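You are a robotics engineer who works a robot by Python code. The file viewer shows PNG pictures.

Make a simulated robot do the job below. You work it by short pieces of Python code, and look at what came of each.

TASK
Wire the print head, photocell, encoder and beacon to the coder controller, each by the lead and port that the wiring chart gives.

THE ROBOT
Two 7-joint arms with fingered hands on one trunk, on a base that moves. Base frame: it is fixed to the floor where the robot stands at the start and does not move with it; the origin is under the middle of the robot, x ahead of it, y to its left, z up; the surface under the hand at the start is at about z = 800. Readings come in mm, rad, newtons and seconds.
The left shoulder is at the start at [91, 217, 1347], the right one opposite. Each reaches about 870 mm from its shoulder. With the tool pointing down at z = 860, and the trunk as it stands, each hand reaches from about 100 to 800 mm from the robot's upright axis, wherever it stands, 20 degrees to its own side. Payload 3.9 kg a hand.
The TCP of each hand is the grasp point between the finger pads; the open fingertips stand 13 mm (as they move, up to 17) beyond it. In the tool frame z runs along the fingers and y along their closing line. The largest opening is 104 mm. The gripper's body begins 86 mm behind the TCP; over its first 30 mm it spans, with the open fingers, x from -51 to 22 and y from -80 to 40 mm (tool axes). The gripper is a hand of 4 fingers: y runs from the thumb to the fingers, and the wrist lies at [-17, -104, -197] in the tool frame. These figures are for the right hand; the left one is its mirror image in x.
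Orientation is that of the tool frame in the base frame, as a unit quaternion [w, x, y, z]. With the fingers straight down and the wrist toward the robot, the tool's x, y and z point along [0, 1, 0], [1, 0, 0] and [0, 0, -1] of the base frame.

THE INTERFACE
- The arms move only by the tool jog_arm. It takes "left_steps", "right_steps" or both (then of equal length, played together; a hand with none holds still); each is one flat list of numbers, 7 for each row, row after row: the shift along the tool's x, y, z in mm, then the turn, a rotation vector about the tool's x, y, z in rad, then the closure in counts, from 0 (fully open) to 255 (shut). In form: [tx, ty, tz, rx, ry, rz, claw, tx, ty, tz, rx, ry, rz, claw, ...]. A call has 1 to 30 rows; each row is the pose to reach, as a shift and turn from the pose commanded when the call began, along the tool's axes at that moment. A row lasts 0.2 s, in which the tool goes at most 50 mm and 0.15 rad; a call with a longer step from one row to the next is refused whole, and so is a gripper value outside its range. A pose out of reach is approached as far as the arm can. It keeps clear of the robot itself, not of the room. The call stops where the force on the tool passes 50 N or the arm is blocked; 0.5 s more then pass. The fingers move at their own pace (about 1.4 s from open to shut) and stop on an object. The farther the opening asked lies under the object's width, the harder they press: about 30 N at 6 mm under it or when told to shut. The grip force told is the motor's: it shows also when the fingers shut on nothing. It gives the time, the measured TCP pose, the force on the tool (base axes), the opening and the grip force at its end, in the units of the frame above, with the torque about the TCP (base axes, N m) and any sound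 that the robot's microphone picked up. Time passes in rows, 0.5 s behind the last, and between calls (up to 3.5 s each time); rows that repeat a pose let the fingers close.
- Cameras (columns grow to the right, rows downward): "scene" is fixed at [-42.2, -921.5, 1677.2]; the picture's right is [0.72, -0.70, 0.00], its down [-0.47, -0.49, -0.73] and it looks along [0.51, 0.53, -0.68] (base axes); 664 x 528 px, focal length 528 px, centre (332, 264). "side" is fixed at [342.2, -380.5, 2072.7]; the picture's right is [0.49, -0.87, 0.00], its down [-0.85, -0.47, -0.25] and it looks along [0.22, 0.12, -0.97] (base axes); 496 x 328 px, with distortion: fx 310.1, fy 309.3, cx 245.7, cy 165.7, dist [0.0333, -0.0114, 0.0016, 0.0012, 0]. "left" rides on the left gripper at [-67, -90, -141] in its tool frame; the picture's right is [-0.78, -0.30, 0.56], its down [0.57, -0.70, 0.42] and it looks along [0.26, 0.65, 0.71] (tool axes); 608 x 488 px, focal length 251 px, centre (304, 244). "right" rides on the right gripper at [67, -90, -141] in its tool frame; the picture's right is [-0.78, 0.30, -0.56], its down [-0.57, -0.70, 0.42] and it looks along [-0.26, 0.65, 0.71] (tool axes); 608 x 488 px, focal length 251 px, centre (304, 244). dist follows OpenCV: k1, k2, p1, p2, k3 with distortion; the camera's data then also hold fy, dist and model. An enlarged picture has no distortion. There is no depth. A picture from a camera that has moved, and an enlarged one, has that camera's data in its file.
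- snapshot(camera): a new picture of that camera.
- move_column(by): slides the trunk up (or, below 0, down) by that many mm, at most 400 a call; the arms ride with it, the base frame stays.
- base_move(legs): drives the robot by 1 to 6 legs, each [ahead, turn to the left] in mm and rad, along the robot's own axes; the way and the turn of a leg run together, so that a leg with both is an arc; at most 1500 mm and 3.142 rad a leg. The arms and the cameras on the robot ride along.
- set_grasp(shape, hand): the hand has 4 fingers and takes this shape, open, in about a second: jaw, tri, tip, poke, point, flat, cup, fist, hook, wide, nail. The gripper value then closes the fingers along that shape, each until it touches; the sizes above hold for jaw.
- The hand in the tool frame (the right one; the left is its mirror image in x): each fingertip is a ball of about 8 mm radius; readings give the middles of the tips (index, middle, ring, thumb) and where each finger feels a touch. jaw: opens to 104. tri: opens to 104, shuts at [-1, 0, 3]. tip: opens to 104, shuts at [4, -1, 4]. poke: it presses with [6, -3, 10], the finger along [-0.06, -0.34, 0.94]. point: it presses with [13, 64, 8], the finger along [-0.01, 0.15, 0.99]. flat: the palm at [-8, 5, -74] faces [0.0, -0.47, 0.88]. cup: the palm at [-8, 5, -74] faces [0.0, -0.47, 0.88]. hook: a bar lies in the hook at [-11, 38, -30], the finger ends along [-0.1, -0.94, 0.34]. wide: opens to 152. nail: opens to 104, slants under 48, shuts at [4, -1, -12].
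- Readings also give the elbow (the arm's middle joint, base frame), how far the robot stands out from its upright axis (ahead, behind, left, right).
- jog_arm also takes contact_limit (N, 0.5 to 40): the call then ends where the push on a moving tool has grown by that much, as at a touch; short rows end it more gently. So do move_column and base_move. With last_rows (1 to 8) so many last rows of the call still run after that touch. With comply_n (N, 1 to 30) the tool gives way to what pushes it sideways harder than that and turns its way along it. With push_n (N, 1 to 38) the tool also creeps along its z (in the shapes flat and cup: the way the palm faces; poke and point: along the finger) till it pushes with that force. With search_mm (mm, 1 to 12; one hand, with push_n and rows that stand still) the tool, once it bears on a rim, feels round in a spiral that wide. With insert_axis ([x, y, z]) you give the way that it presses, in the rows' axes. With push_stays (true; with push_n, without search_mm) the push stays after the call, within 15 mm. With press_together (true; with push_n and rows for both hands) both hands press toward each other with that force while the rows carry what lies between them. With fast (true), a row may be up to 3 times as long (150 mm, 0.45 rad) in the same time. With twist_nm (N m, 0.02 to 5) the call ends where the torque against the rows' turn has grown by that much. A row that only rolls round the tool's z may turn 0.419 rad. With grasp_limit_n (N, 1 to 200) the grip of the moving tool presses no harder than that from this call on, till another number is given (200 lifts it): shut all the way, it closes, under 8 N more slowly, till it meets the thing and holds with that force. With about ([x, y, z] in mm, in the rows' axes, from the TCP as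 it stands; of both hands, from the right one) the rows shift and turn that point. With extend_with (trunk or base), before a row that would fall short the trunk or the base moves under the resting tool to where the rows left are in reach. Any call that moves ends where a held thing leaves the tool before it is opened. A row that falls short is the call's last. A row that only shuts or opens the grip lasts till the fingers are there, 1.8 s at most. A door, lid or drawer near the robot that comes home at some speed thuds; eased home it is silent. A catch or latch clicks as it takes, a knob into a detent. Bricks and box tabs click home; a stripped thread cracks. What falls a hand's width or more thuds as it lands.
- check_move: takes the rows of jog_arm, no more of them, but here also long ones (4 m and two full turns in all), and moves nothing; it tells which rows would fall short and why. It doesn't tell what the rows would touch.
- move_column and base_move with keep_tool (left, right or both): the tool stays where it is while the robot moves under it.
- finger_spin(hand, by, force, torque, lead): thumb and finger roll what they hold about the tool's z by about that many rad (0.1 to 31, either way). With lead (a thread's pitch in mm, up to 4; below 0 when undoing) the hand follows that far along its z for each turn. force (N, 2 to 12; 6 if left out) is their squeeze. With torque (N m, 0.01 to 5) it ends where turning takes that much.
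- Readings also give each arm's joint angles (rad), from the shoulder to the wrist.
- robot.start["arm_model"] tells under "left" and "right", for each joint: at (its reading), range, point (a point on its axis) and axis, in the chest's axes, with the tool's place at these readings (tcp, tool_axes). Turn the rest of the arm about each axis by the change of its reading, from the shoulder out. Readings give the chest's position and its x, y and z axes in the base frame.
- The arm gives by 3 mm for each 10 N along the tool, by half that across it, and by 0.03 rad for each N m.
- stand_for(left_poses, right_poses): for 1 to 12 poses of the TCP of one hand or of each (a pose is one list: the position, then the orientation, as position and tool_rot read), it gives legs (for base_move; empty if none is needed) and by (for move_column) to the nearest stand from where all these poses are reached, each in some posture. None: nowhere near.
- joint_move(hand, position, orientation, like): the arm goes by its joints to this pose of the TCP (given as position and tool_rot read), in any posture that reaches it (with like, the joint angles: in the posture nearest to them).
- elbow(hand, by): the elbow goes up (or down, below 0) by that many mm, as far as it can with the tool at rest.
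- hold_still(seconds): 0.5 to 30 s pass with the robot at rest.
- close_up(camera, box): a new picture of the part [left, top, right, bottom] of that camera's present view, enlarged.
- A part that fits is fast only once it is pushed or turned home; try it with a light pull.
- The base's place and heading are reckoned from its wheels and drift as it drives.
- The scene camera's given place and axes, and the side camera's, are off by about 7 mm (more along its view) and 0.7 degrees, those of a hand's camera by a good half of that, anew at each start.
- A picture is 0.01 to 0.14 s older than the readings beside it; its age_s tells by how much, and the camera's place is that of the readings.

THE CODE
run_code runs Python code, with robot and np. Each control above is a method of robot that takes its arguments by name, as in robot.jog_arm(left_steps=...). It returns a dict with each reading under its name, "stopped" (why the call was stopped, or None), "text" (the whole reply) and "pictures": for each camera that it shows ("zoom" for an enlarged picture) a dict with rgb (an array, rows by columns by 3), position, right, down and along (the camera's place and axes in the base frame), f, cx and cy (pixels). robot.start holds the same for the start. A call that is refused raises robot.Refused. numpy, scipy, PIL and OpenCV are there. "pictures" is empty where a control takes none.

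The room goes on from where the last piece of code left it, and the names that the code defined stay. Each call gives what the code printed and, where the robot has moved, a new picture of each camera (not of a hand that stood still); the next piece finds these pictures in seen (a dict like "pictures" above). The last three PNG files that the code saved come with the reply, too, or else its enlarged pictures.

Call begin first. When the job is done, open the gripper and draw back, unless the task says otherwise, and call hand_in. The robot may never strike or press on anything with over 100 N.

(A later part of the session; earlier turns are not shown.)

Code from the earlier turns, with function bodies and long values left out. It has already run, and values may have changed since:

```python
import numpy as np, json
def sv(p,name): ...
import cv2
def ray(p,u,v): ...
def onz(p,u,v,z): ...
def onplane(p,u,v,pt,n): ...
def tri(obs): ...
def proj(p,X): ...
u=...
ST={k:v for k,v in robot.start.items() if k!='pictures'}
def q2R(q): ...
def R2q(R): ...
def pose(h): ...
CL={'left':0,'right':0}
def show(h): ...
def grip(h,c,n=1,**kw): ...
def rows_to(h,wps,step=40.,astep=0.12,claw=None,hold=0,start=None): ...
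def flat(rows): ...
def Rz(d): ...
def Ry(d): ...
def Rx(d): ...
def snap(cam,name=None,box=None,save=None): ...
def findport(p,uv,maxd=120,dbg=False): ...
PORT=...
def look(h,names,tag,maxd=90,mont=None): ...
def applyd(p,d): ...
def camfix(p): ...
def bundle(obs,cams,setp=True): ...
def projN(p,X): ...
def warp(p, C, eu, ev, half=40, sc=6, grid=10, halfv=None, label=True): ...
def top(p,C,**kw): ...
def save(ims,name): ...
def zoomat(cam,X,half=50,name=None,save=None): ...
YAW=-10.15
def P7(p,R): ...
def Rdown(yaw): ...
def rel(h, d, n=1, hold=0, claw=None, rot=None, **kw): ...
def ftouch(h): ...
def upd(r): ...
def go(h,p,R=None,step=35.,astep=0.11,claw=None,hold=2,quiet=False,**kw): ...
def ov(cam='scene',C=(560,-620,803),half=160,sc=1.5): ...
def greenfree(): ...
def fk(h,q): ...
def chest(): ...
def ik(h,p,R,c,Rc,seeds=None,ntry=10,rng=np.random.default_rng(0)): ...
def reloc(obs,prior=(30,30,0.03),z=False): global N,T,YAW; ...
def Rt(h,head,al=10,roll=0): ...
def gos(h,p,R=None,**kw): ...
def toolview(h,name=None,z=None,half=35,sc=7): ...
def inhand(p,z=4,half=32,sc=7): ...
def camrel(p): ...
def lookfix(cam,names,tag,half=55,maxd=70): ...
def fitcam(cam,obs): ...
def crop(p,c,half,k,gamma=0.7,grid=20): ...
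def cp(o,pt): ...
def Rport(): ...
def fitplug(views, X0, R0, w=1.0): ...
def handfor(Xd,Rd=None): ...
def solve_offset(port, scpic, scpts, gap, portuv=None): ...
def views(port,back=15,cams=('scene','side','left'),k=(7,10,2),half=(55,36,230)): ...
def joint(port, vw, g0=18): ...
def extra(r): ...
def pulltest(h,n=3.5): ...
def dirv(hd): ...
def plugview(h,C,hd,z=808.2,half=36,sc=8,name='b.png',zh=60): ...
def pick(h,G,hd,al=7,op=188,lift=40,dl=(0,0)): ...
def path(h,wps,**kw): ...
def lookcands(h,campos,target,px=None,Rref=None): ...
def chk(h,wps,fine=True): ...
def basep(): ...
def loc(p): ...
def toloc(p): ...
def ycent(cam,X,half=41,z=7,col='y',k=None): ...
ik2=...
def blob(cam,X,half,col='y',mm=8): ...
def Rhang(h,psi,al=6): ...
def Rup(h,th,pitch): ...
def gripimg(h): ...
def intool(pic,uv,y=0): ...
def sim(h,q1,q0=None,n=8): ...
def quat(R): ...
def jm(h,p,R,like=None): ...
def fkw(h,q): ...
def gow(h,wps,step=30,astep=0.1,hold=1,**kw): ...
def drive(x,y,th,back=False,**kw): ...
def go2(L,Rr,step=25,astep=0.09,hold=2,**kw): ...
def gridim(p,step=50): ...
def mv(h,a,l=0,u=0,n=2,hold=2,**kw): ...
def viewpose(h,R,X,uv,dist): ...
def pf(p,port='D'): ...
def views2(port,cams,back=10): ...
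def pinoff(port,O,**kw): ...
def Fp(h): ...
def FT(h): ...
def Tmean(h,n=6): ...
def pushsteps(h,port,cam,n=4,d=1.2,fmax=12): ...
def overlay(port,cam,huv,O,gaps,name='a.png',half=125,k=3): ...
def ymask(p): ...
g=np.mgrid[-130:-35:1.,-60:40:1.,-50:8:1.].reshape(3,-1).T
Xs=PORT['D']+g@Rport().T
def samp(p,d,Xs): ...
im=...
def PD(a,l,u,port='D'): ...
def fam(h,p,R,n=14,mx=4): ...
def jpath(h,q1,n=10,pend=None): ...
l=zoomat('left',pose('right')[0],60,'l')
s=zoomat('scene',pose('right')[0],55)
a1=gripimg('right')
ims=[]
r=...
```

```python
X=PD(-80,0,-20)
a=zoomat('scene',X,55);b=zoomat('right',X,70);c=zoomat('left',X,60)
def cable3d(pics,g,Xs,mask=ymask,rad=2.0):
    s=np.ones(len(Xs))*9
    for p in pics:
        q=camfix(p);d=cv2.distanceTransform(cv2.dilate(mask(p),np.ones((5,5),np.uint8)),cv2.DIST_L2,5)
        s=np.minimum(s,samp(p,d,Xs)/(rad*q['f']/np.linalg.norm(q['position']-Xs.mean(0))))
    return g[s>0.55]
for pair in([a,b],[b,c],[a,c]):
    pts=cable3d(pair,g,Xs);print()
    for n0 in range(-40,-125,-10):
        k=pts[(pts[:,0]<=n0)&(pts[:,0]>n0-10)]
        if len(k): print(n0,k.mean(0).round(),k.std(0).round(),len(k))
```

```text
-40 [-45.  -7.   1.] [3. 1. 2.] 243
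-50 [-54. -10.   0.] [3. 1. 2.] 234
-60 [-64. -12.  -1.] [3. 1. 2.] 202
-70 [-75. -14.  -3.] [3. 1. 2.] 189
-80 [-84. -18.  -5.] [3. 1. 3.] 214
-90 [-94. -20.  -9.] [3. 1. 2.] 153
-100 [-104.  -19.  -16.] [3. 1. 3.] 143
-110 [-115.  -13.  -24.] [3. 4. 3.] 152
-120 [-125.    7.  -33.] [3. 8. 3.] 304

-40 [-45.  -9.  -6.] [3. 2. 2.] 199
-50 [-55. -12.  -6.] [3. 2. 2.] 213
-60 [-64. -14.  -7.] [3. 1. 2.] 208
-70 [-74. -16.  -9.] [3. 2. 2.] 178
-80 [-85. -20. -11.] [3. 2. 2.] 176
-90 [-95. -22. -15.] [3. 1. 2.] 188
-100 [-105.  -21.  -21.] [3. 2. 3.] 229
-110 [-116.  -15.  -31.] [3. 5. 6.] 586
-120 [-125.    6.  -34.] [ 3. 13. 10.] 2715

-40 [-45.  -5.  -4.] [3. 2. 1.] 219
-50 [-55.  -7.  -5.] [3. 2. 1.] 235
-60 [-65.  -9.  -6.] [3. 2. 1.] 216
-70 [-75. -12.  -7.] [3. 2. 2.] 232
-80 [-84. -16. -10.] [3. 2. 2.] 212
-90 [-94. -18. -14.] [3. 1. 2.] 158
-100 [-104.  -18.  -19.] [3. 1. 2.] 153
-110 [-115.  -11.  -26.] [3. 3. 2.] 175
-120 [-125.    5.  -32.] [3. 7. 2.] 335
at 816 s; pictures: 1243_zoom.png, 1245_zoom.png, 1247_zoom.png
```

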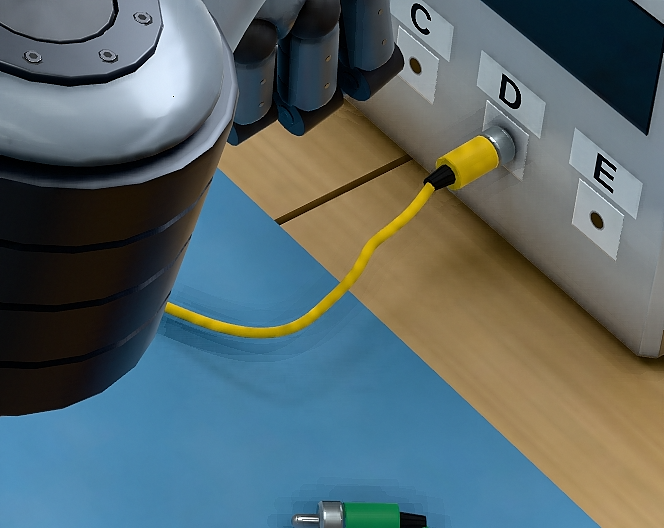

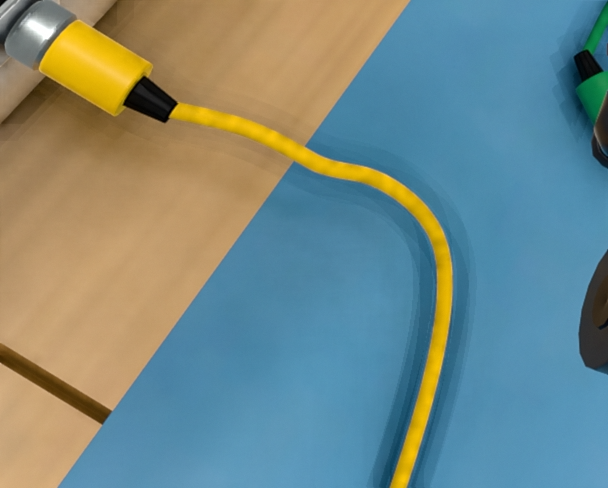

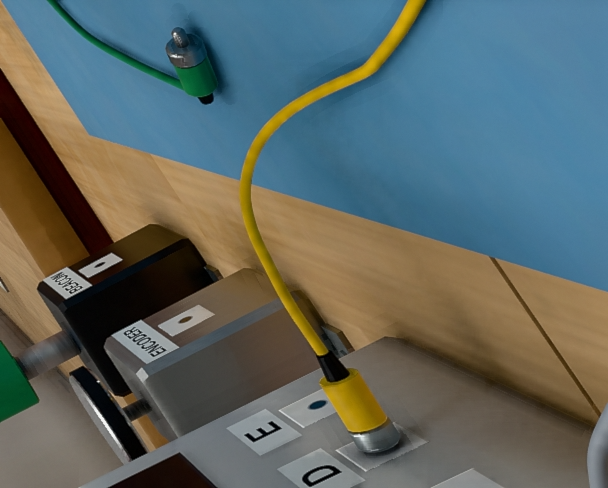

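```python
r=grip('right',185,n=1)
Rc_=Rt('right',YAW+10,8,0)
r=gos('right',PD(-86,-18,15),Rc_,step=20)
r=mv('right',0,0,-52,n=14,hold=1,contact_limit=3)
r=grip('right',255,n=3,grasp_limit_n=4);show('right');print(ST['right_fingertips'])
a0=snap('right',None,[216,210,376,338])
r=go('right',PD(-150,-10,-15),Rt('right',YAW+0,8,10),step=5,hold=3,contact_limit=3.5)
print(extra(r),Fp('right'),ST['right_fingertips'])
a1=snap('right',None,[216,210,376,338]);save([a0['rgb'],a1['rgb']],'a.png')
```

```text
right p [ 623.2 -425.2  865.6] x [ 0.99 -0.    0.14] z [ 0.14  0.   -0.99] F [-0.7, 0.3, 0.5] T [0.0, 0.02, 0.0] gap 29.4 gf 0.0 stop None
right p [ 624.1 -425.7  811.5] x [ 0.99 -0.    0.14] z [ 0.14  0.   -0.99] F [-0.3, 0.3, -0.7] T [0.0, -0.01, 0.01] gap 29.4 gf 0.2 stop None
right p [ 624.1 -425.5  811.8] x [ 0.99 -0.    0.14] z [ 0.14  0.   -0.99] F [-0.1, -0.1, -0.2] T [-0.01, -0.02, -0.01] gap 0.4 gf 3.4 stop None
[[6.7, 2.7, -11.2], [-11.1, -4.1, -45.8], [-29.9, -6.8, -55.3], [-0.5, -7.3, -11.9]]
right p [ 560.3 -408.2  837. ] x [ 0.97 -0.2   0.14] z [ 0.17  0.14 -0.97] F [1.3, 0.8, -0.4] T [-0.01, -0.01, -0.02] gap 0.4 gf 3.9 stop None
['time_s: 827.8'] [ 0.5  0.3 -0.3] [[7.4, 1.6, -12.2], [-11.3, -4.3, -53.9], [-30.8, -5.7, -61.6], [0.3, -7.3, -13.1]]
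at 828 s; pictures: scene, right, side, a.png
```

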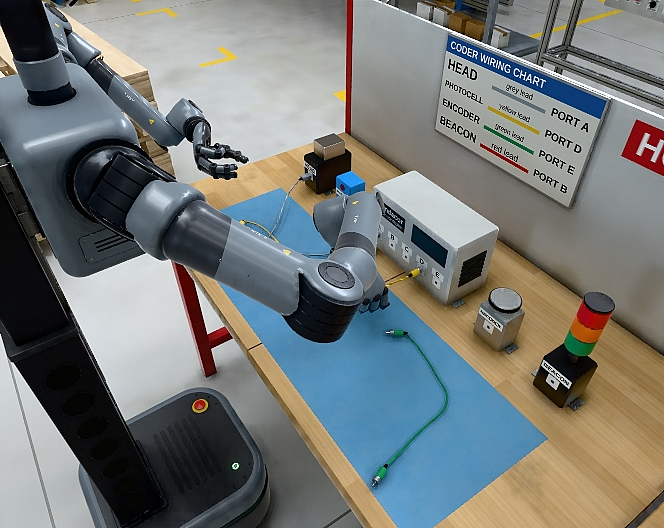

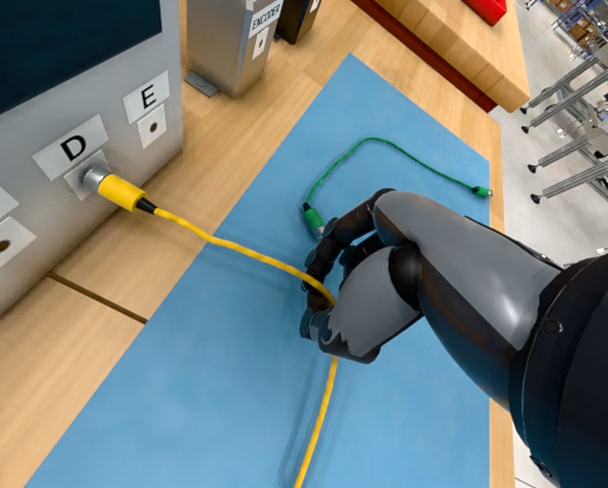

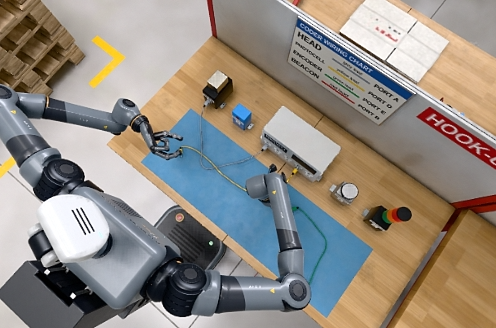

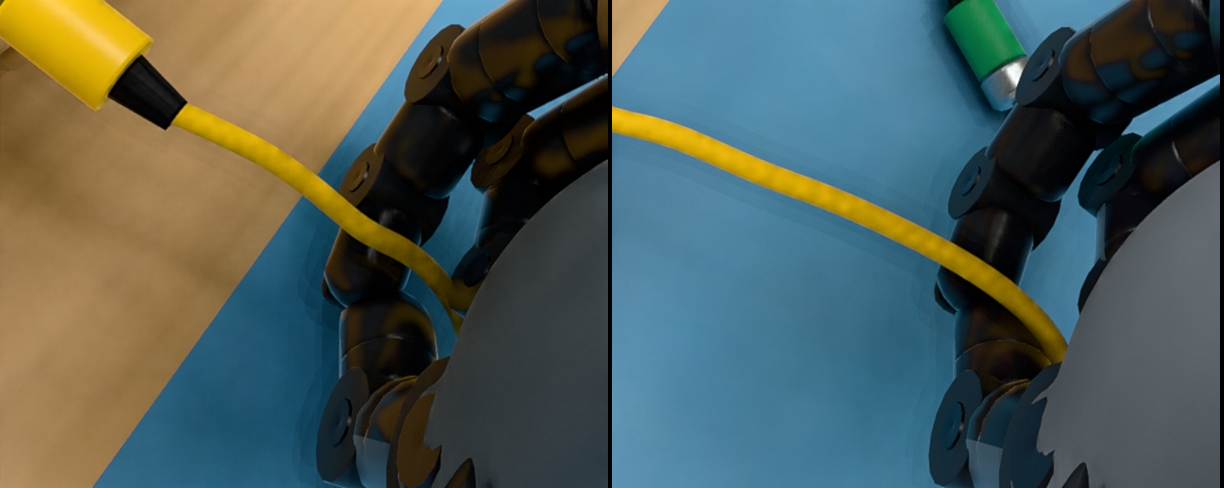

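```python
r=go('right',PD(-245,0,10),Rt('right',YAW-5,10,25),step=7,hold=3,contact_limit=3.5)
print(extra(r),Fp('right'))
s=zoomat('side',[600,-80,808],80);save([s['rgb']],'a.png')
s=zoomat('scene',[600,-20,808],70);save([s['rgb']],'b.png')
```

```text
right p [ 470.3 -376.1  860.4] x [ 0.93 -0.33  0.15] z [ 0.27  0.35 -0.9 ] F [1.5, -1.1, -0.6] T [0.03, 0.06, -0.02] gap 0.4 gf 4.1 stop None
['time_s: 835.1'] [ 1.4  0.3 -0.6]
at 836 s; pictures: scene, right, side, a.png, b.png
```

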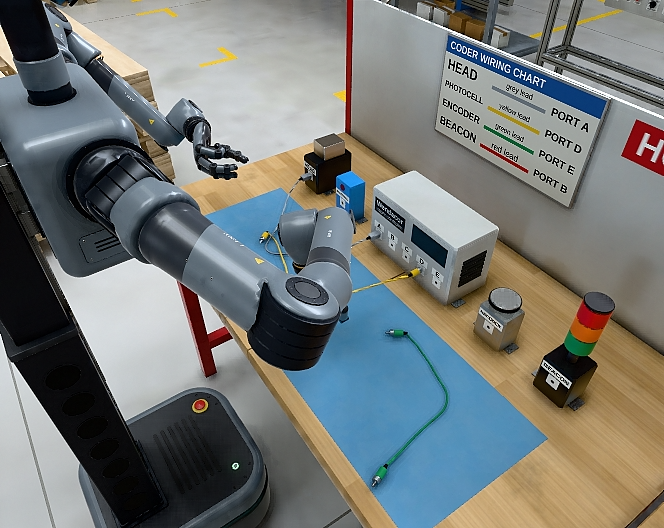

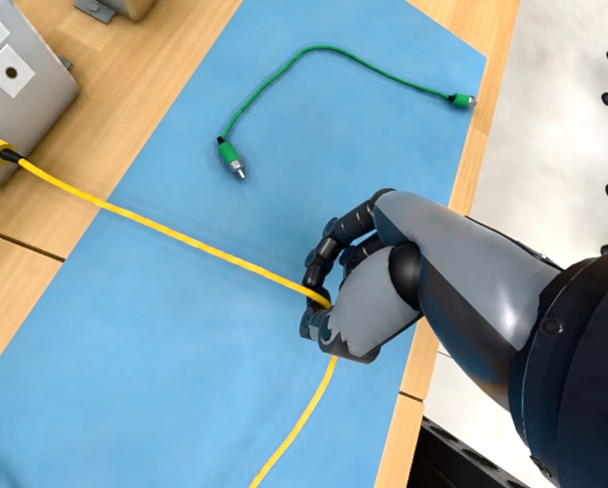

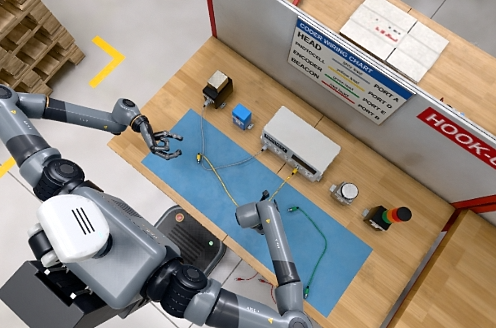

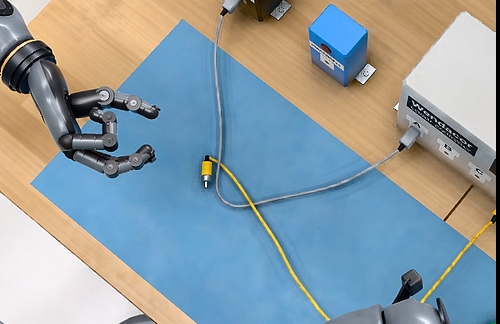

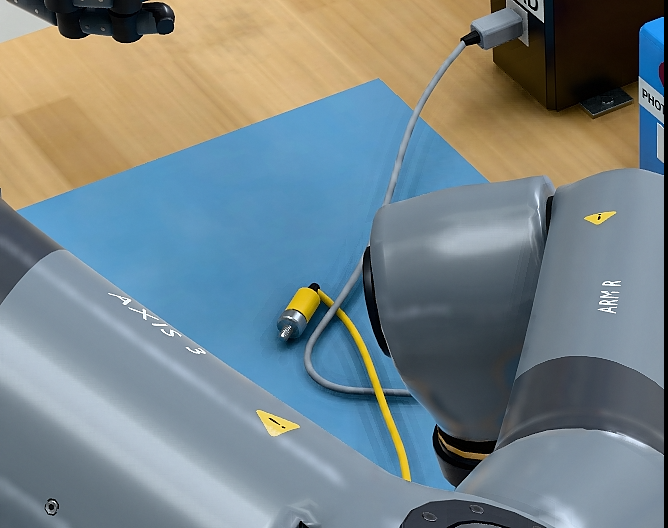

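```python
r=go('right',PD(-275,-15,30),Rt('right',YAW-5,10,25),step=4,hold=3,contact_limit=3.5)
print(extra(r),Fp('right'))
s=zoomat('side',[600,-60,808],50);save([s['rgb']],'a.png')
s=zoomat('scene',[600,-40,808],55);save([s['rgb']],'b.png')
```

```text
right p [ 462.7 -380.1  866.1] x [ 0.93 -0.33  0.15] z [ 0.27  0.36 -0.89] F [0.2, 0.1, -0.7] T [-0.02, 0.01, 0.0] gap 0.4 gf 3.9 stop stopped in row 5 (right hand): the force on the tool changed by as much as was asked; the commanded pose now lies on the row's line, as far along as the tool got
['time_s: 839.1', "stopped in row 5 (right hand): the force on the tool changed by as much as was asked; the commanded pose now lies on the row's line, as far along as the tool got"] [ 1.4  0.3 -0.6]
at 840 s; pictures: scene, right, side, a.png, b.png
```

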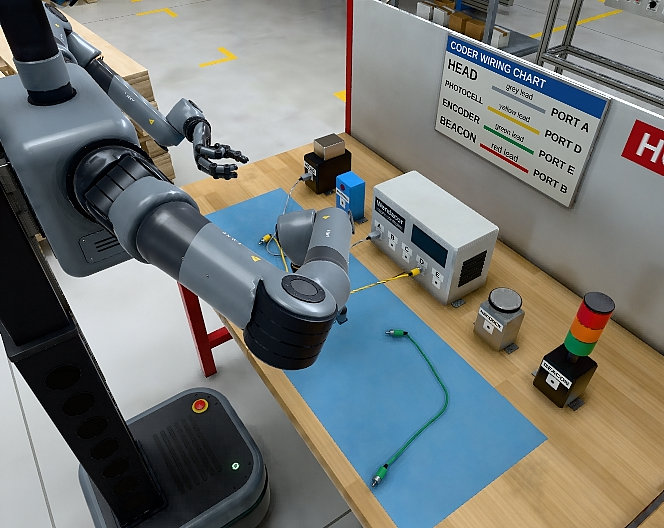

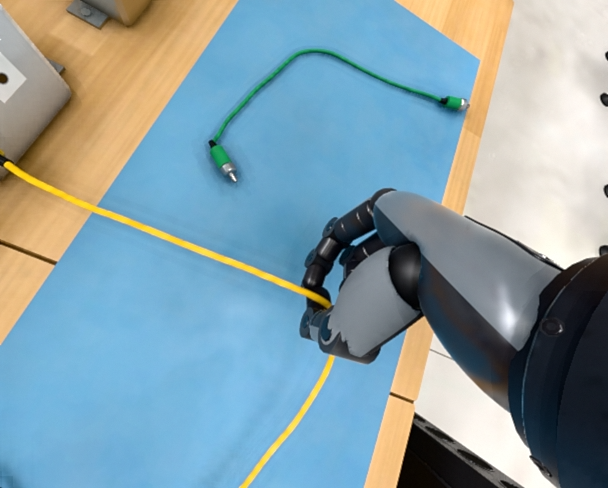

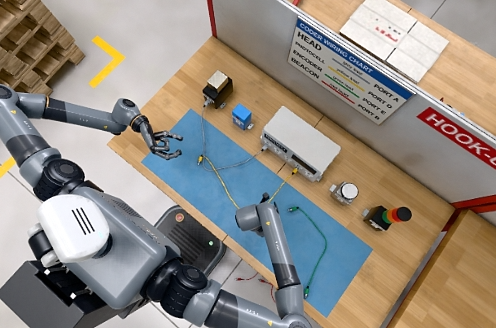

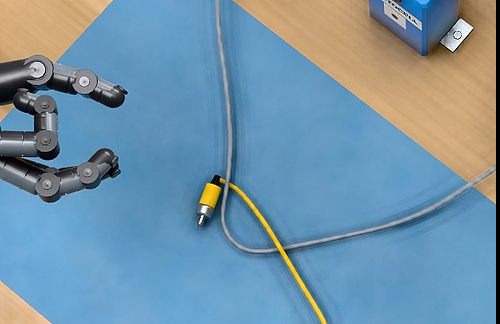

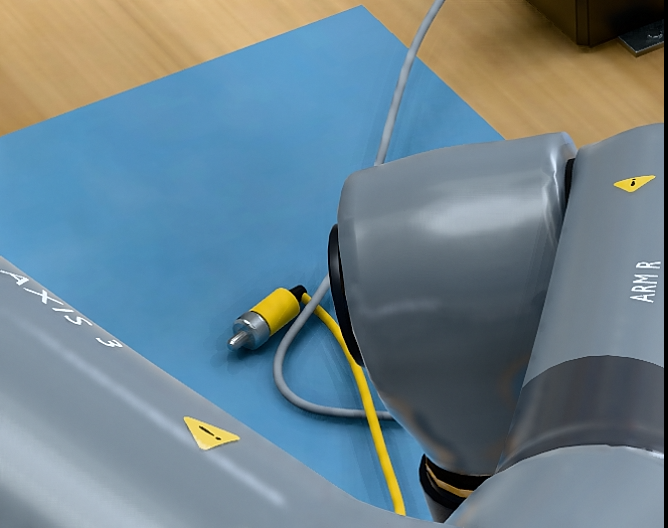

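```python
r=go('right',PD(-215,-45,95),Rt('right',YAW-5,10,25),step=7,hold=3,contact_limit=3.5)
print(extra(r),Fp('right'))
s=zoomat('side',[600,-60,808],50);save([s['rgb']],'a.png')
s=zoomat('scene',[600,-40,808],55);save([s['rgb']],'b.png')
```

```text
right p [ 492.4 -428.6  943.5] x [ 0.93 -0.34  0.16] z [ 0.28  0.35 -0.89] F [1.5, 0.0, -1.4] T [-0.03, 0.02, 0.0] gap 0.4 gf 4.6 stop None
['time_s: 846.4'] [ 1.   0.5 -0.9]
at 847 s; pictures: scene, right, side, a.png, b.png
```

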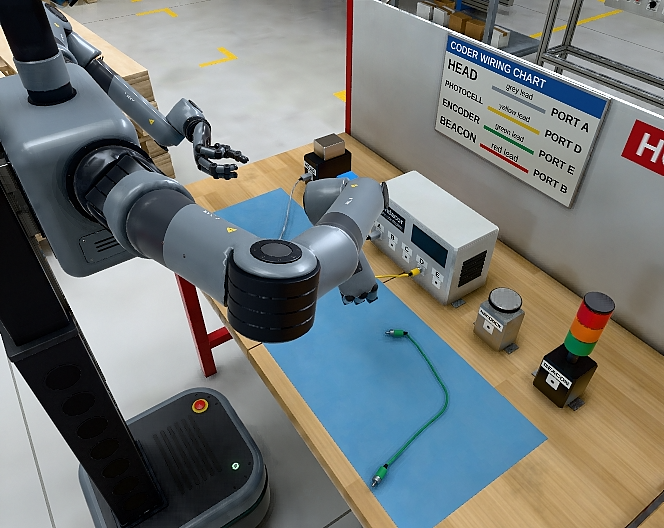

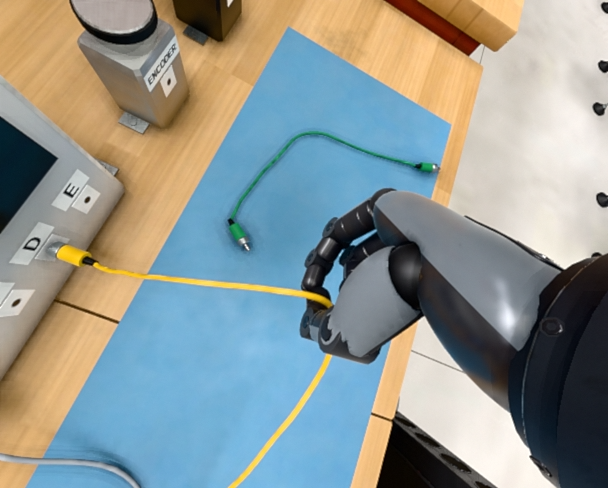

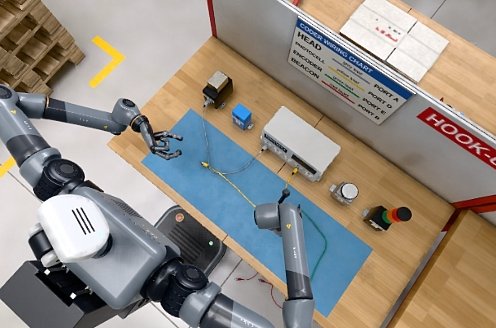

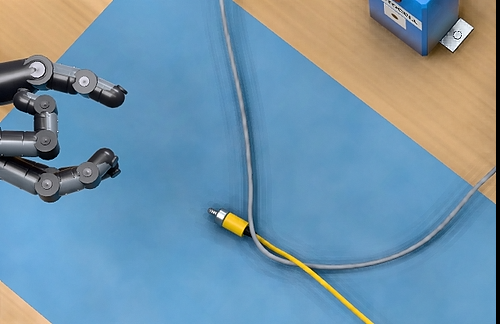

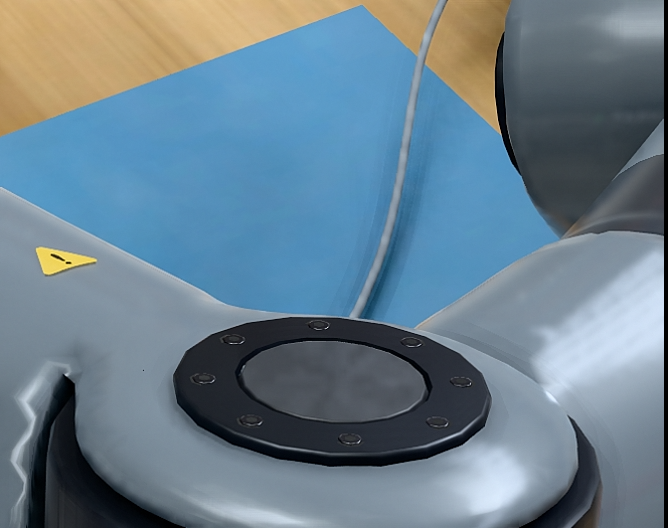

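```python
r=go('right',PD(-185,-80,135),Rt('right',YAW-5,10,25),step=5,hold=3,contact_limit=3.5)
print(extra(r),Fp('right'))
s=zoomat('side',[600,-90,808],50);save([s['rgb']],'a.png')
s=zoomat('left',[580,-110,808],80);save([s['rgb']],'b.png')
```

```text
right p [ 509.4 -456.9  973.8] x [ 0.93 -0.33  0.16] z [ 0.28  0.35 -0.89] F [2.7, 0.1, -2.9] T [-0.07, 0.09, -0.03] gap 0.4 gf 4.2 stop stopped in row 11 (right hand): the force on the tool changed by as much as was asked; the commanded pose now lies on the row's line, as far along as the tool got
['time_s: 851.8', "stopped in row 11 (right hand): the force on the tool changed by as much as was asked; the commanded pose now lies on the row's line, as far along as the tool got"] [ 1.   0.5 -0.9]
at 852 s; pictures: scene, right, side, a.png, b.png
```

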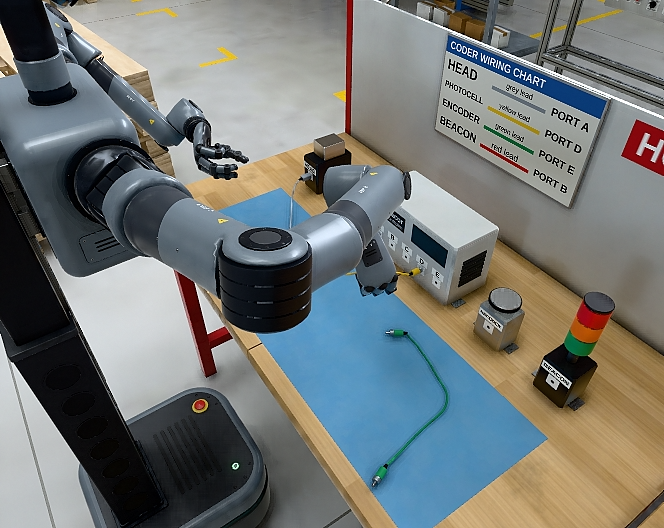

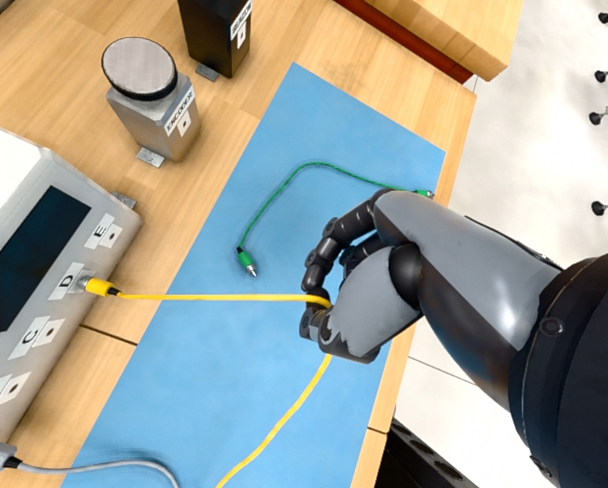

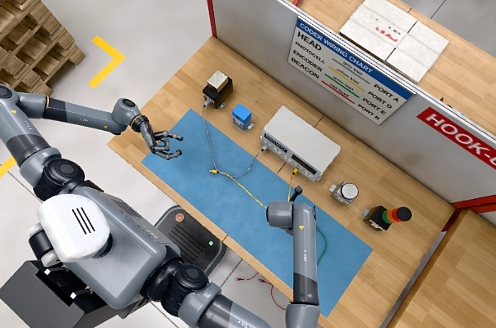

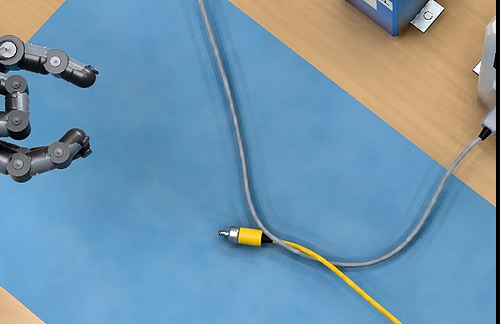

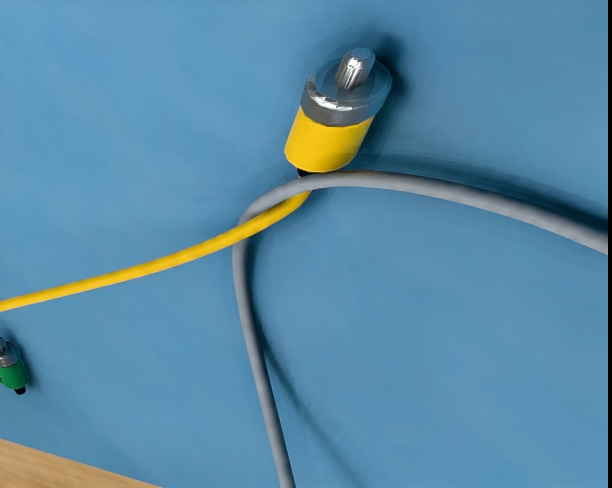

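```python
d=PD(-39,0,0)-pose('right')[0];d/=np.linalg.norm(d)
r=rel('right',d*8,n=2,hold=3)
for ro in(30,45,60):
    print('photo',ro);fam('right',PD(-20,0,0,'photo'),Rt('right',YAW,10,ro),mx=2)
for ps in(35,60):
    print('hang',ps);fam('right',PD(-190,215,100),Rhang('right',YAW+ps),mx=3)
X=PD(-190,170,10)
a=zoomat('side',X,60);c=zoomat('left',X,110)
g2=np.mgrid[-260:-120:1.5,20:300:1.5,-50:130:1.5].reshape(3,-1).T;X2=PORT['D']+g2@Rport().T
pts=cable3d([a,c],g2,X2)
for n0 in range(20,300,20):
    k=pts[(pts[:,1]>=n0)&(pts[:,1]<n0+20)]
    if len(k): print(n0,k.mean(0).round(),k.std(0).round(),len(k))
```

```text
right p [ 513.7 -454.8  970.5] x [ 0.93 -0.33  0.16] z [ 0.28  0.35 -0.89] F [0.9, -0.5, 0.2] T [-0.03, 0.02, 0.0] gap 0.4 gf 4.0 stop None
    right_mean force: [0.02, -0.17, -0.2]
photo 30
    0.0 [ 1.18  0.25 -1.17  0.88 -2.13  1.4  -0.61] 0.6 [ 359. -209. 1148.]
    0.18 [ 0.88  0.09 -0.92  1.16  0.56 -1.63  2.67] 0.33 [ 310. -188. 1069.]
photo 45
    0.0 [ 1.21  0.44 -1.38  1.01 -1.76  1.08 -0.62] 0.84 [ 362. -258. 1165.]
    0.01 [ 0.69  0.08 -0.69  1.29  0.5  -1.53  2.54] 0.46 [ 277. -203. 1032.]
photo 60
    0.0 [ 1.2   0.56 -1.55  1.08 -1.38  0.76 -0.8 ] 0.96 [ 357. -292. 1172.]
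    0.0 [ 0.8   0.39 -0.78  1.09 -2.07  1.14 -0.87] 0.79 [ 307. -280. 1072.]
hang 35
    0.0 [-0.11  0.84 -0.65  1.96 -0.75  0.56 -0.27] 0.55 [  62. -427. 1037.]
    0.0 [ 1.08  1.27 -1.78  1.97 -2.25 -0.63  1.86] 0.54 [ 251. -459. 1229.]
    0.02 [ 0.08  1.08 -0.94  2.08 -0.13  0.38 -0.77] 0.43 [ 106. -466. 1088.]
hang 60
    0.0 [ 0.3   1.   -0.92  1.73 -0.49  0.98 -0.37] 0.79 [ 163. -448. 1084.]
    0.25 [-0.06  0.23 -0.05  1.98  1.73 -1.59 -2.74] 0.26 [  82. -287.  960.]
    3.07 [ 0.51  1.15 -0.91  1.9   2.78 -0.88  2.97] 0.04 [ 199. -465. 1140.]
20 [-220.   29.   76.] [ 4.  6. 28.] 2183
40 [-219.   50.   70.] [ 5.  6. 31.] 1723
60 [-215.   69.   58.] [ 5.  6. 30.] 1299
80 [-209.   90.   36.] [ 5.  6. 27.] 1180
100 [-204.  110.   20.] [ 5.  6. 33.] 1278
120 [-202.  129.   11.] [ 6.  6. 39.] 1230
140 [-199.  150.   -3.] [ 6.  6. 43.] 1320
160 [-198.  170.  -11.] [ 7.  6. 45.] 1161
180 [-201.  189.   -3.] [ 8.  6. 49.] 925
200 [-209.  211.    6.] [14.  6. 51.] 1660
220 [-231.  227.   65.] [14.  4. 49.] 1234
240 [-224.  254.  -43.] [4. 3. 4.] 616
260 [-226.  263.  -40.] [3. 2. 4.] 327
at 858 s; pictures: scene, right, side, 1283_zoom.png, 1285_zoom.png
```

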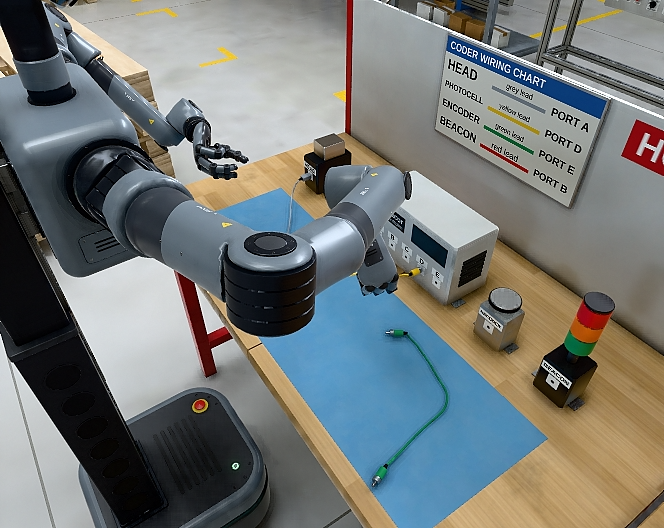

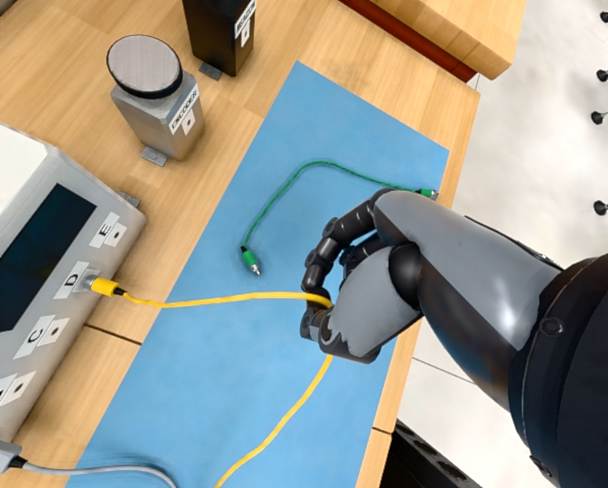

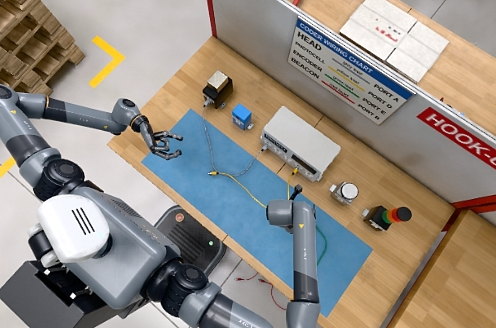

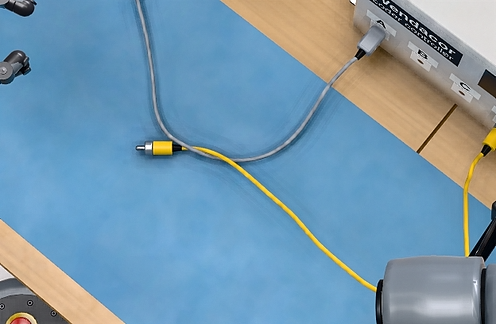

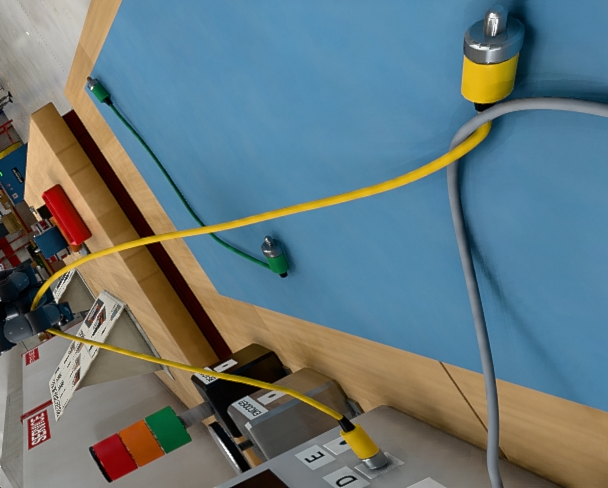

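```python
b=snap('right',None,[190,368,340,488])
pts=cable3d([b,c],g2,X2)
for n0 in range(20,300,15):
    k=pts[(pts[:,1]>=n0)&(pts[:,1]<n0+15)]
    if len(k): print(n0,k.mean(0).round(),k.std(0).round(),len(k))
for al in(10,25):
  for ro in (0,-15,15):
    Rl=Rt('left',YAW-90,al,ro);print(al,ro);fam('left',PD(-205,110,0),Rl,mx=2);fam('left',PD(-205,190,260),Rl,mx=2)
```

```text
20 [-225.   27.   66.] [5. 4. 8.] 322
35 [-217.   41.   70.] [13.  4. 22.] 313
50 [-211.   57.   65.] [10.  4. 16.] 372
65 [-206.   71.   58.] [ 9.  4. 12.] 294
80 [-203.   86.   46.] [10.  4. 19.] 149
95 [-207.  102.   20.] [1. 4. 4.] 94
110 [-204.  117.   10.] [1. 4. 3.] 97
125 [-203.  129.    2.] [1. 3. 3.] 52
10 0
    0.0 [ 0.95  0.36 -1.6   1.86  0.22 -1.4   1.95] 0.6 [ 321.  258. 1085.]
    0.0 [ 0.34  0.11 -1.17  1.75 -0.23 -1.43  1.35] 0.51 [179. 221. 972.]
    0.02 [ 2.29  0.86 -1.84  2.08 -1.68  0.96 -1.32] 0.43 [ 287.  287. 1471.]
    1.23 [ 1.36  0.79 -1.18  2.42  0.9  -1.65  1.89] 0.1 [ 354.  339. 1248.]
10 -15
    0.0 [ 0.35  0.19 -1.32  1.73 -0.52 -1.34  1.55] 0.59 [180. 243. 974.]
    0.19 [-0.05 -0.02 -0.83  1.92  2.56  1.14 -2.29] 0.3 [ 75. 196. 954.]
    0.18 [ 2.16  0.82 -1.67  2.23 -2.06  1.23 -1.05] 0.28 [ 309.  283. 1447.]
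    1.53 [ 0.4  -0.07 -0.93  2.27 -0.44 -1.89  0.85] 0.12 [194. 171. 984.]
10 15
    0.0 [ 1.45  0.35 -1.66  1.54 -2.1   1.03 -1.38] 0.75 [ 378.  216. 1221.]
    0.0 [ 0.89  0.34 -1.41  1.81  0.5  -1.4   1.74] 0.61 [ 313.  256. 1074.]
    0.0 [ 2.31  0.85 -1.98  1.93 -1.24  0.86 -1.7 ] 0.58 [ 285.  285. 1474.]
    0.36 [ 1.43  0.82 -1.13  2.29  1.26 -1.56  1.81] 0.23 [ 353.  340. 1271.]
25 0
    0.0 [ 0.77  0.48 -1.54  1.9   0.01 -1.15  2.02] 0.61 [ 286.  304. 1057.]
    0.0 [ 0.2   0.19 -1.1   1.84 -0.23 -1.15  1.4 ] 0.59 [142. 250. 962.]
    0.13 [ 2.27  0.99 -1.9   2.21 -1.86  0.73 -1.09] 0.31 [ 275.  326. 1464.]
    0.17 [ 1.24  0.92 -0.92  2.22 -2.14  1.37 -1.48] 0.29 [ 330.  380. 1240.]
25 -15
    0.0 [ 0.55  0.42 -1.49  1.83 -0.44 -1.14  1.97] 0.69 [ 234.  302. 1012.]
    1.76 [-0.1   0.09 -0.74  1.95  2.82  0.87 -2.26] 0.04 [ 62. 230. 953.]
    0.75 [ 2.08  0.98 -1.69  2.36 -2.29  1.06 -0.86] 0.15 [ 301.  331. 1431.]
    1.14 [ 0.23 -0.02 -0.88  2.4  -0.32 -1.66  0.91] 0.11 [153. 192. 966.]
25 15
    0.0 [ 0.55  0.35 -1.21  1.87  0.28 -1.25  1.63] 0.65 [ 241.  282. 1011.]
    0.0 [ 1.17  0.53 -1.74  1.92  0.49 -0.96  2.22] 0.6 [ 352.  290. 1156.]
    0.01 [ 1.52  1.01 -1.21  2.05 -1.72  1.16 -1.53] 0.47 [ 327.  379. 1311.]
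    0.01 [ 2.21  1.01 -1.95  2.05 -1.38  0.68 -1.54] 0.46 [ 283.  336. 1450.]
at 860 s; pictures: 1287_zoom.png
```

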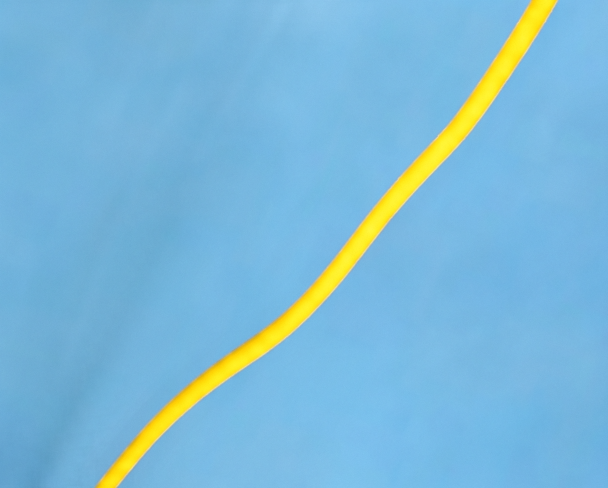

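```python
r=upd(robot.set_grasp(shape='nail',hand='left'));CL['left']=0
r=grip('left',170,n=1,grasp_limit_n=4)
Rl=Rt('left',YAW-90,25,20);Xc=PD(-205,112,13);pg=Xc-Rl@np.array([-4,0,-30.]);pa=pg-Rl[:,2]*85
print(pf(pg),pf(pa))
q1=min([o[1] for o in ik2('left',pa,Rl,ntry=20)],key=lambda q:np.abs(q-[1.5,0.7,-1.6,1.8,-1.9,0.9,-1.5]).sum());print(q1)
W=jpath('left',q1,pend=(pa,Rl));print([pf(w[0]).tolist() for w in W]);print(chk('left',W))
```

```text
[-215.  103.  -14.] [-189.  139.   58.]
[ 1.28  0.66 -1.45  1.74 -2.06  0.93 -1.47]
[[-266.0, 337.0, 167.0], [-282.0, 307.0, 158.0], [-294.0, 283.0, 144.0], [-301.0, 262.0, 127.0], [-301.0, 245.0, 107.0], [-292.0, 228.0, 88.0], [-276.0, 211.0, 71.0], [-251.0, 191.0, 59.0], [-221.0, 167.0, 54.0], [-189.0, 139.0, 58.0]]
every row is in reach
at 867 s; pictures: scene, side
```

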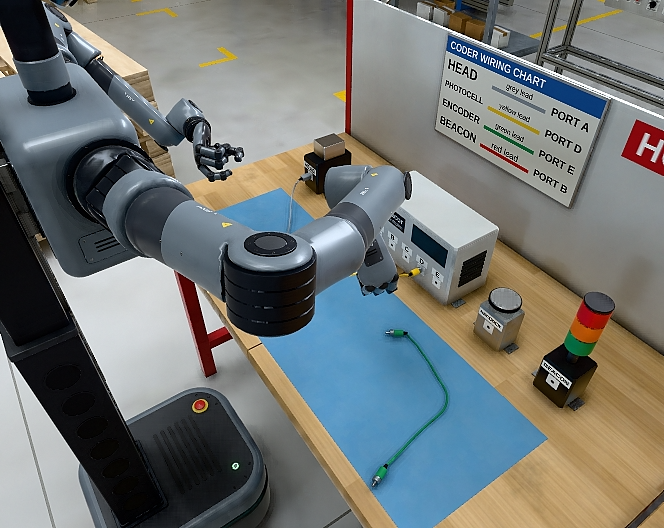

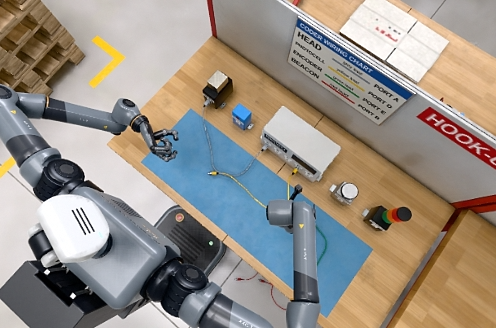

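```python
r=gow('left',W,step=35,astep=0.12,hold=2)
r=go('left',pg-Rl[:,2]*40,Rl,step=15)
l=snap('left',None,[224,180,384,308]);s=zoomat('side',Xc,50);b=snap('right',None,[170,368,320,488])
im=l['rgb'].copy();u=proj(camfix(l),Xc);cv2.circle(im,(int(u[0]),int(u[1])),5,(255,0,0),1)
save([im,b['rgb']],'a.png')
```

```text
Traceback (most recent call last):
  File "code166", line 1, in <module>
    r=gow('left',W,step=35,astep=0.12,hold=2)
  File "code113", line 3, in gow
    assert len(rows)<=30,len(rows)
           ^^^^^^^^^^^^^
AssertionError: 32
at 867 s; pictures: none, as the robot has not moved
```

```python
r=gow('left',W[:5],step=35,astep=0.12,hold=0)
r=gow('left',W[5:],step=35,astep=0.12,hold=2)
r=go('left',pg-Rl[:,2]*40,Rl,step=15)
l=snap('left',None,[224,180,384,308]);s=zoomat('side',Xc,50);b=snap('right',None,[170,368,320,488])
im=l['rgb'].copy();u=proj(camfix(l),Xc);cv2.circle(im,(int(u[0]),int(u[1])),5,(255,0,0),1)
save([im,b['rgb']],'a.png')
```

```text
left p [ 459.  -129.1  959.3] x [-0.85  0.42  0.33] z [-0.48 -0.86 -0.14] F [0.4, -0.3, 0.8] T [0.0, -0.02, -0.01] gap 34.2 gf 0.2 stop None
   q [1.014, 1.178, -1.522, 1.97, -0.934, 0.922, -1.192] ['time_s: 872.8']
left p [ 551.9 -253.1  907.3] x [ 0.01  0.92 -0.39] z [-0.38 -0.36 -0.85] F [-1.0, 0.9, -0.5] T [0.02, -0.05, 0.04] gap 34.2 gf 0.1 stop None
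   q [1.504, 0.653, -1.656, 1.74, -1.95, 0.801, -1.354] ['time_s: 876.5']
left p [ 531.3 -267.3  871.8] x [ 0.02  0.92 -0.39] z [-0.38 -0.36 -0.85] F [0.0, -0.1, 0.0] T [-0.01, 0.01, 0.02] gap 34.2 gf 0.1 stop None
at 878 s; pictures: scene, left, side, a.png
```

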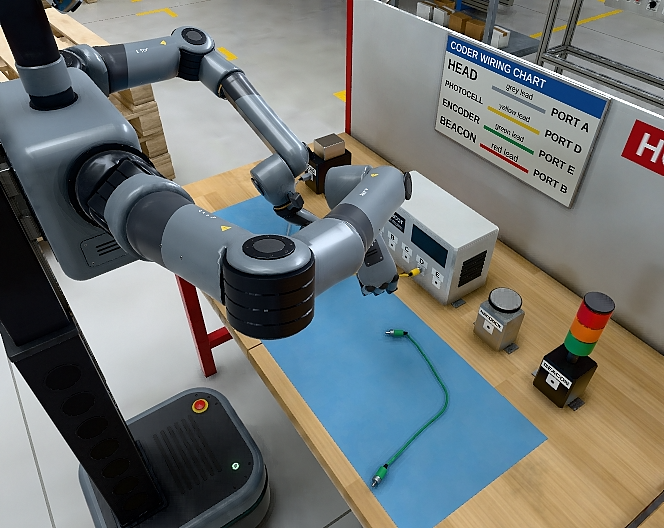

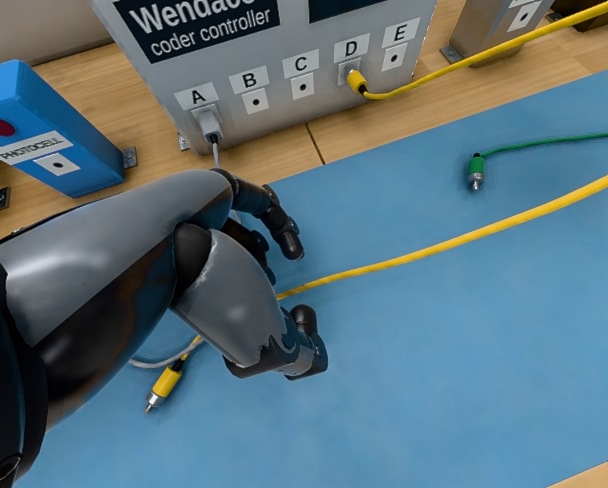

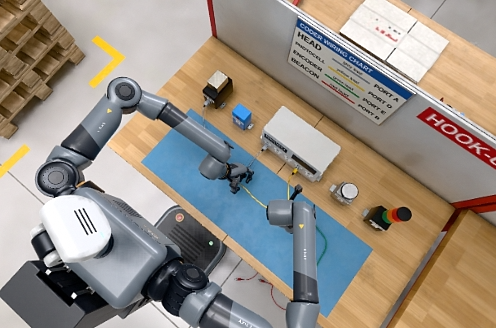

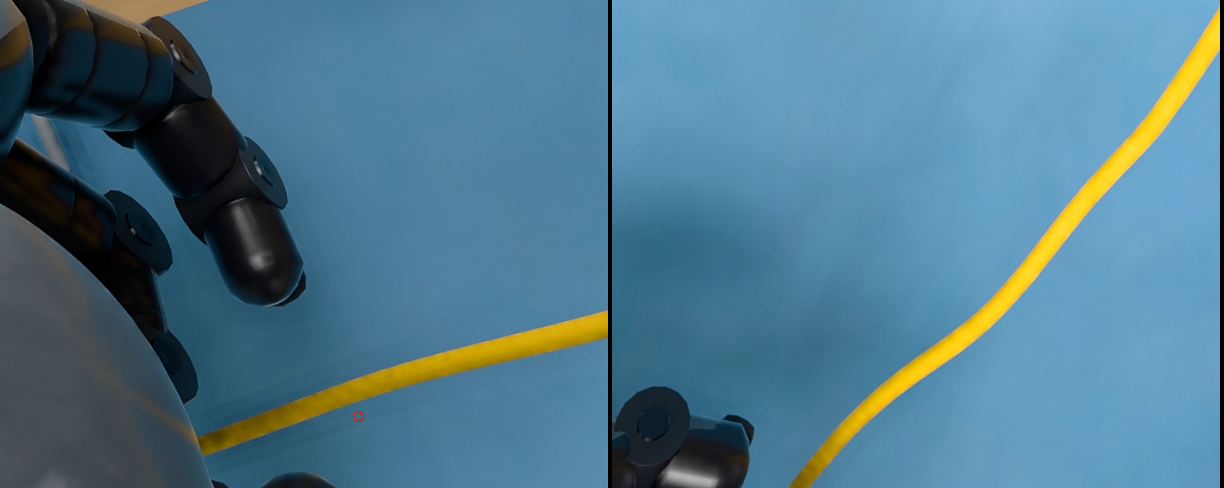

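```python
r=go('left',pg+Rl[:,1]*3,Rl,step=10,contact_limit=3)
r=grip('left',255,n=3);show('left');print(ST['left_fingertips'])
r=go('left',PD(-212,125,95),Rl,step=8,contact_limit=3)
s=zoomat('side',PD(-210,200,0),55);save([s['rgb']],'a.png')
```

```text
left p [ 521.5 -283.7  834.8] x [ 0.02  0.92 -0.4 ] z [-0.38 -0.36 -0.85] F [-0.8, -0.4, 0.7] T [-0.02, 0.03, -0.02] gap 34.2 gf 0.1 stop None
left p [ 521.6 -283.7  834.9] x [ 0.02  0.92 -0.4 ] z [-0.38 -0.36 -0.85] F [-0.6, -0.4, 0.7] T [-0.03, 0.02, 0.01] gap 0.0 gf 4.4 stop None
[[-6.6, 3.2, -10.8], [11.4, -3.4, -46.1], [30.1, -7.2, -53.4], [0.8, -7.0, -11.4]]
left p [ 524.1 -261.8  945.7] x [ 0.02  0.92 -0.4 ] z [-0.38 -0.36 -0.85] F [0.2, 0.1, -0.5] T [0.0, -0.04, -0.01] gap 0.0 gf 4.2 stop None
at 891 s; pictures: scene, left, side, a.png
```

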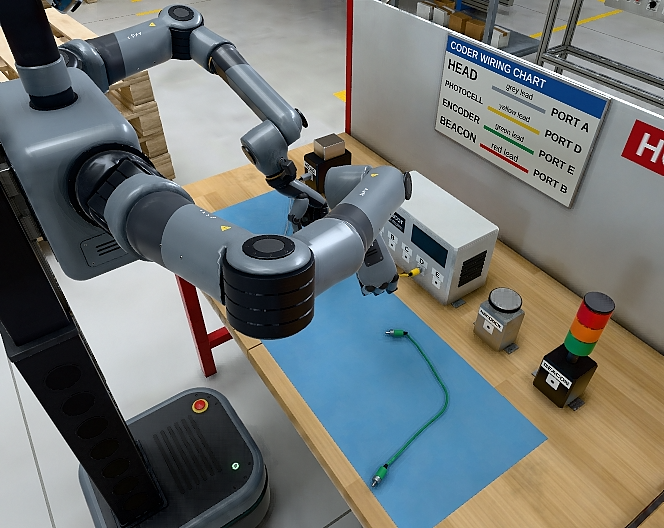

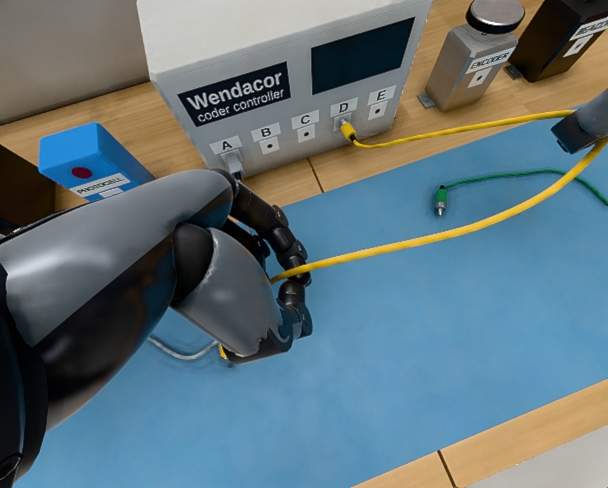

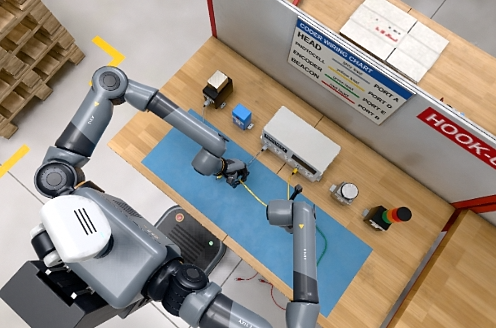

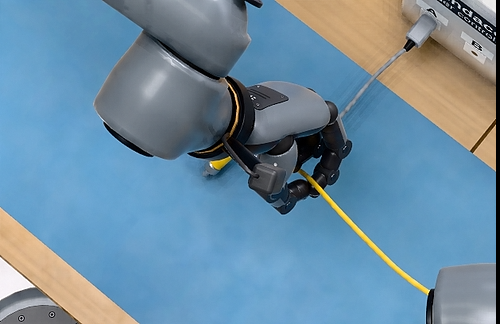

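```python
r=go2((PD(-205,160,200),Rt('left',YAW-90,20,30)),(PD(-165,-25,150),Rt('right',YAW-5,10,25)),step=8,contact_limit=3)
s=zoomat('side',PD(-210,200,0),55);save([s['rgb']],'a.png')
```

```text
left p [ 539.  -229.1 1051.1] x [ 0.    0.95 -0.3 ] z [-0.53 -0.25 -0.81] F [0.3, 0.2, -0.7] T [-0.01, 0.0, 0.0] gap 0.0 gf 4.0 stop None
right p [ 544.1 -417.9 1001. ] x [ 0.93 -0.33  0.15] z [ 0.28  0.36 -0.89] F [0.7, -0.9, 0.6] T [-0.01, 0.01, 0.03] gap 0.4 gf 3.4 stop None
['time_s: 897.7']
at 898 s; pictures: scene, right, left, side, a.png
```

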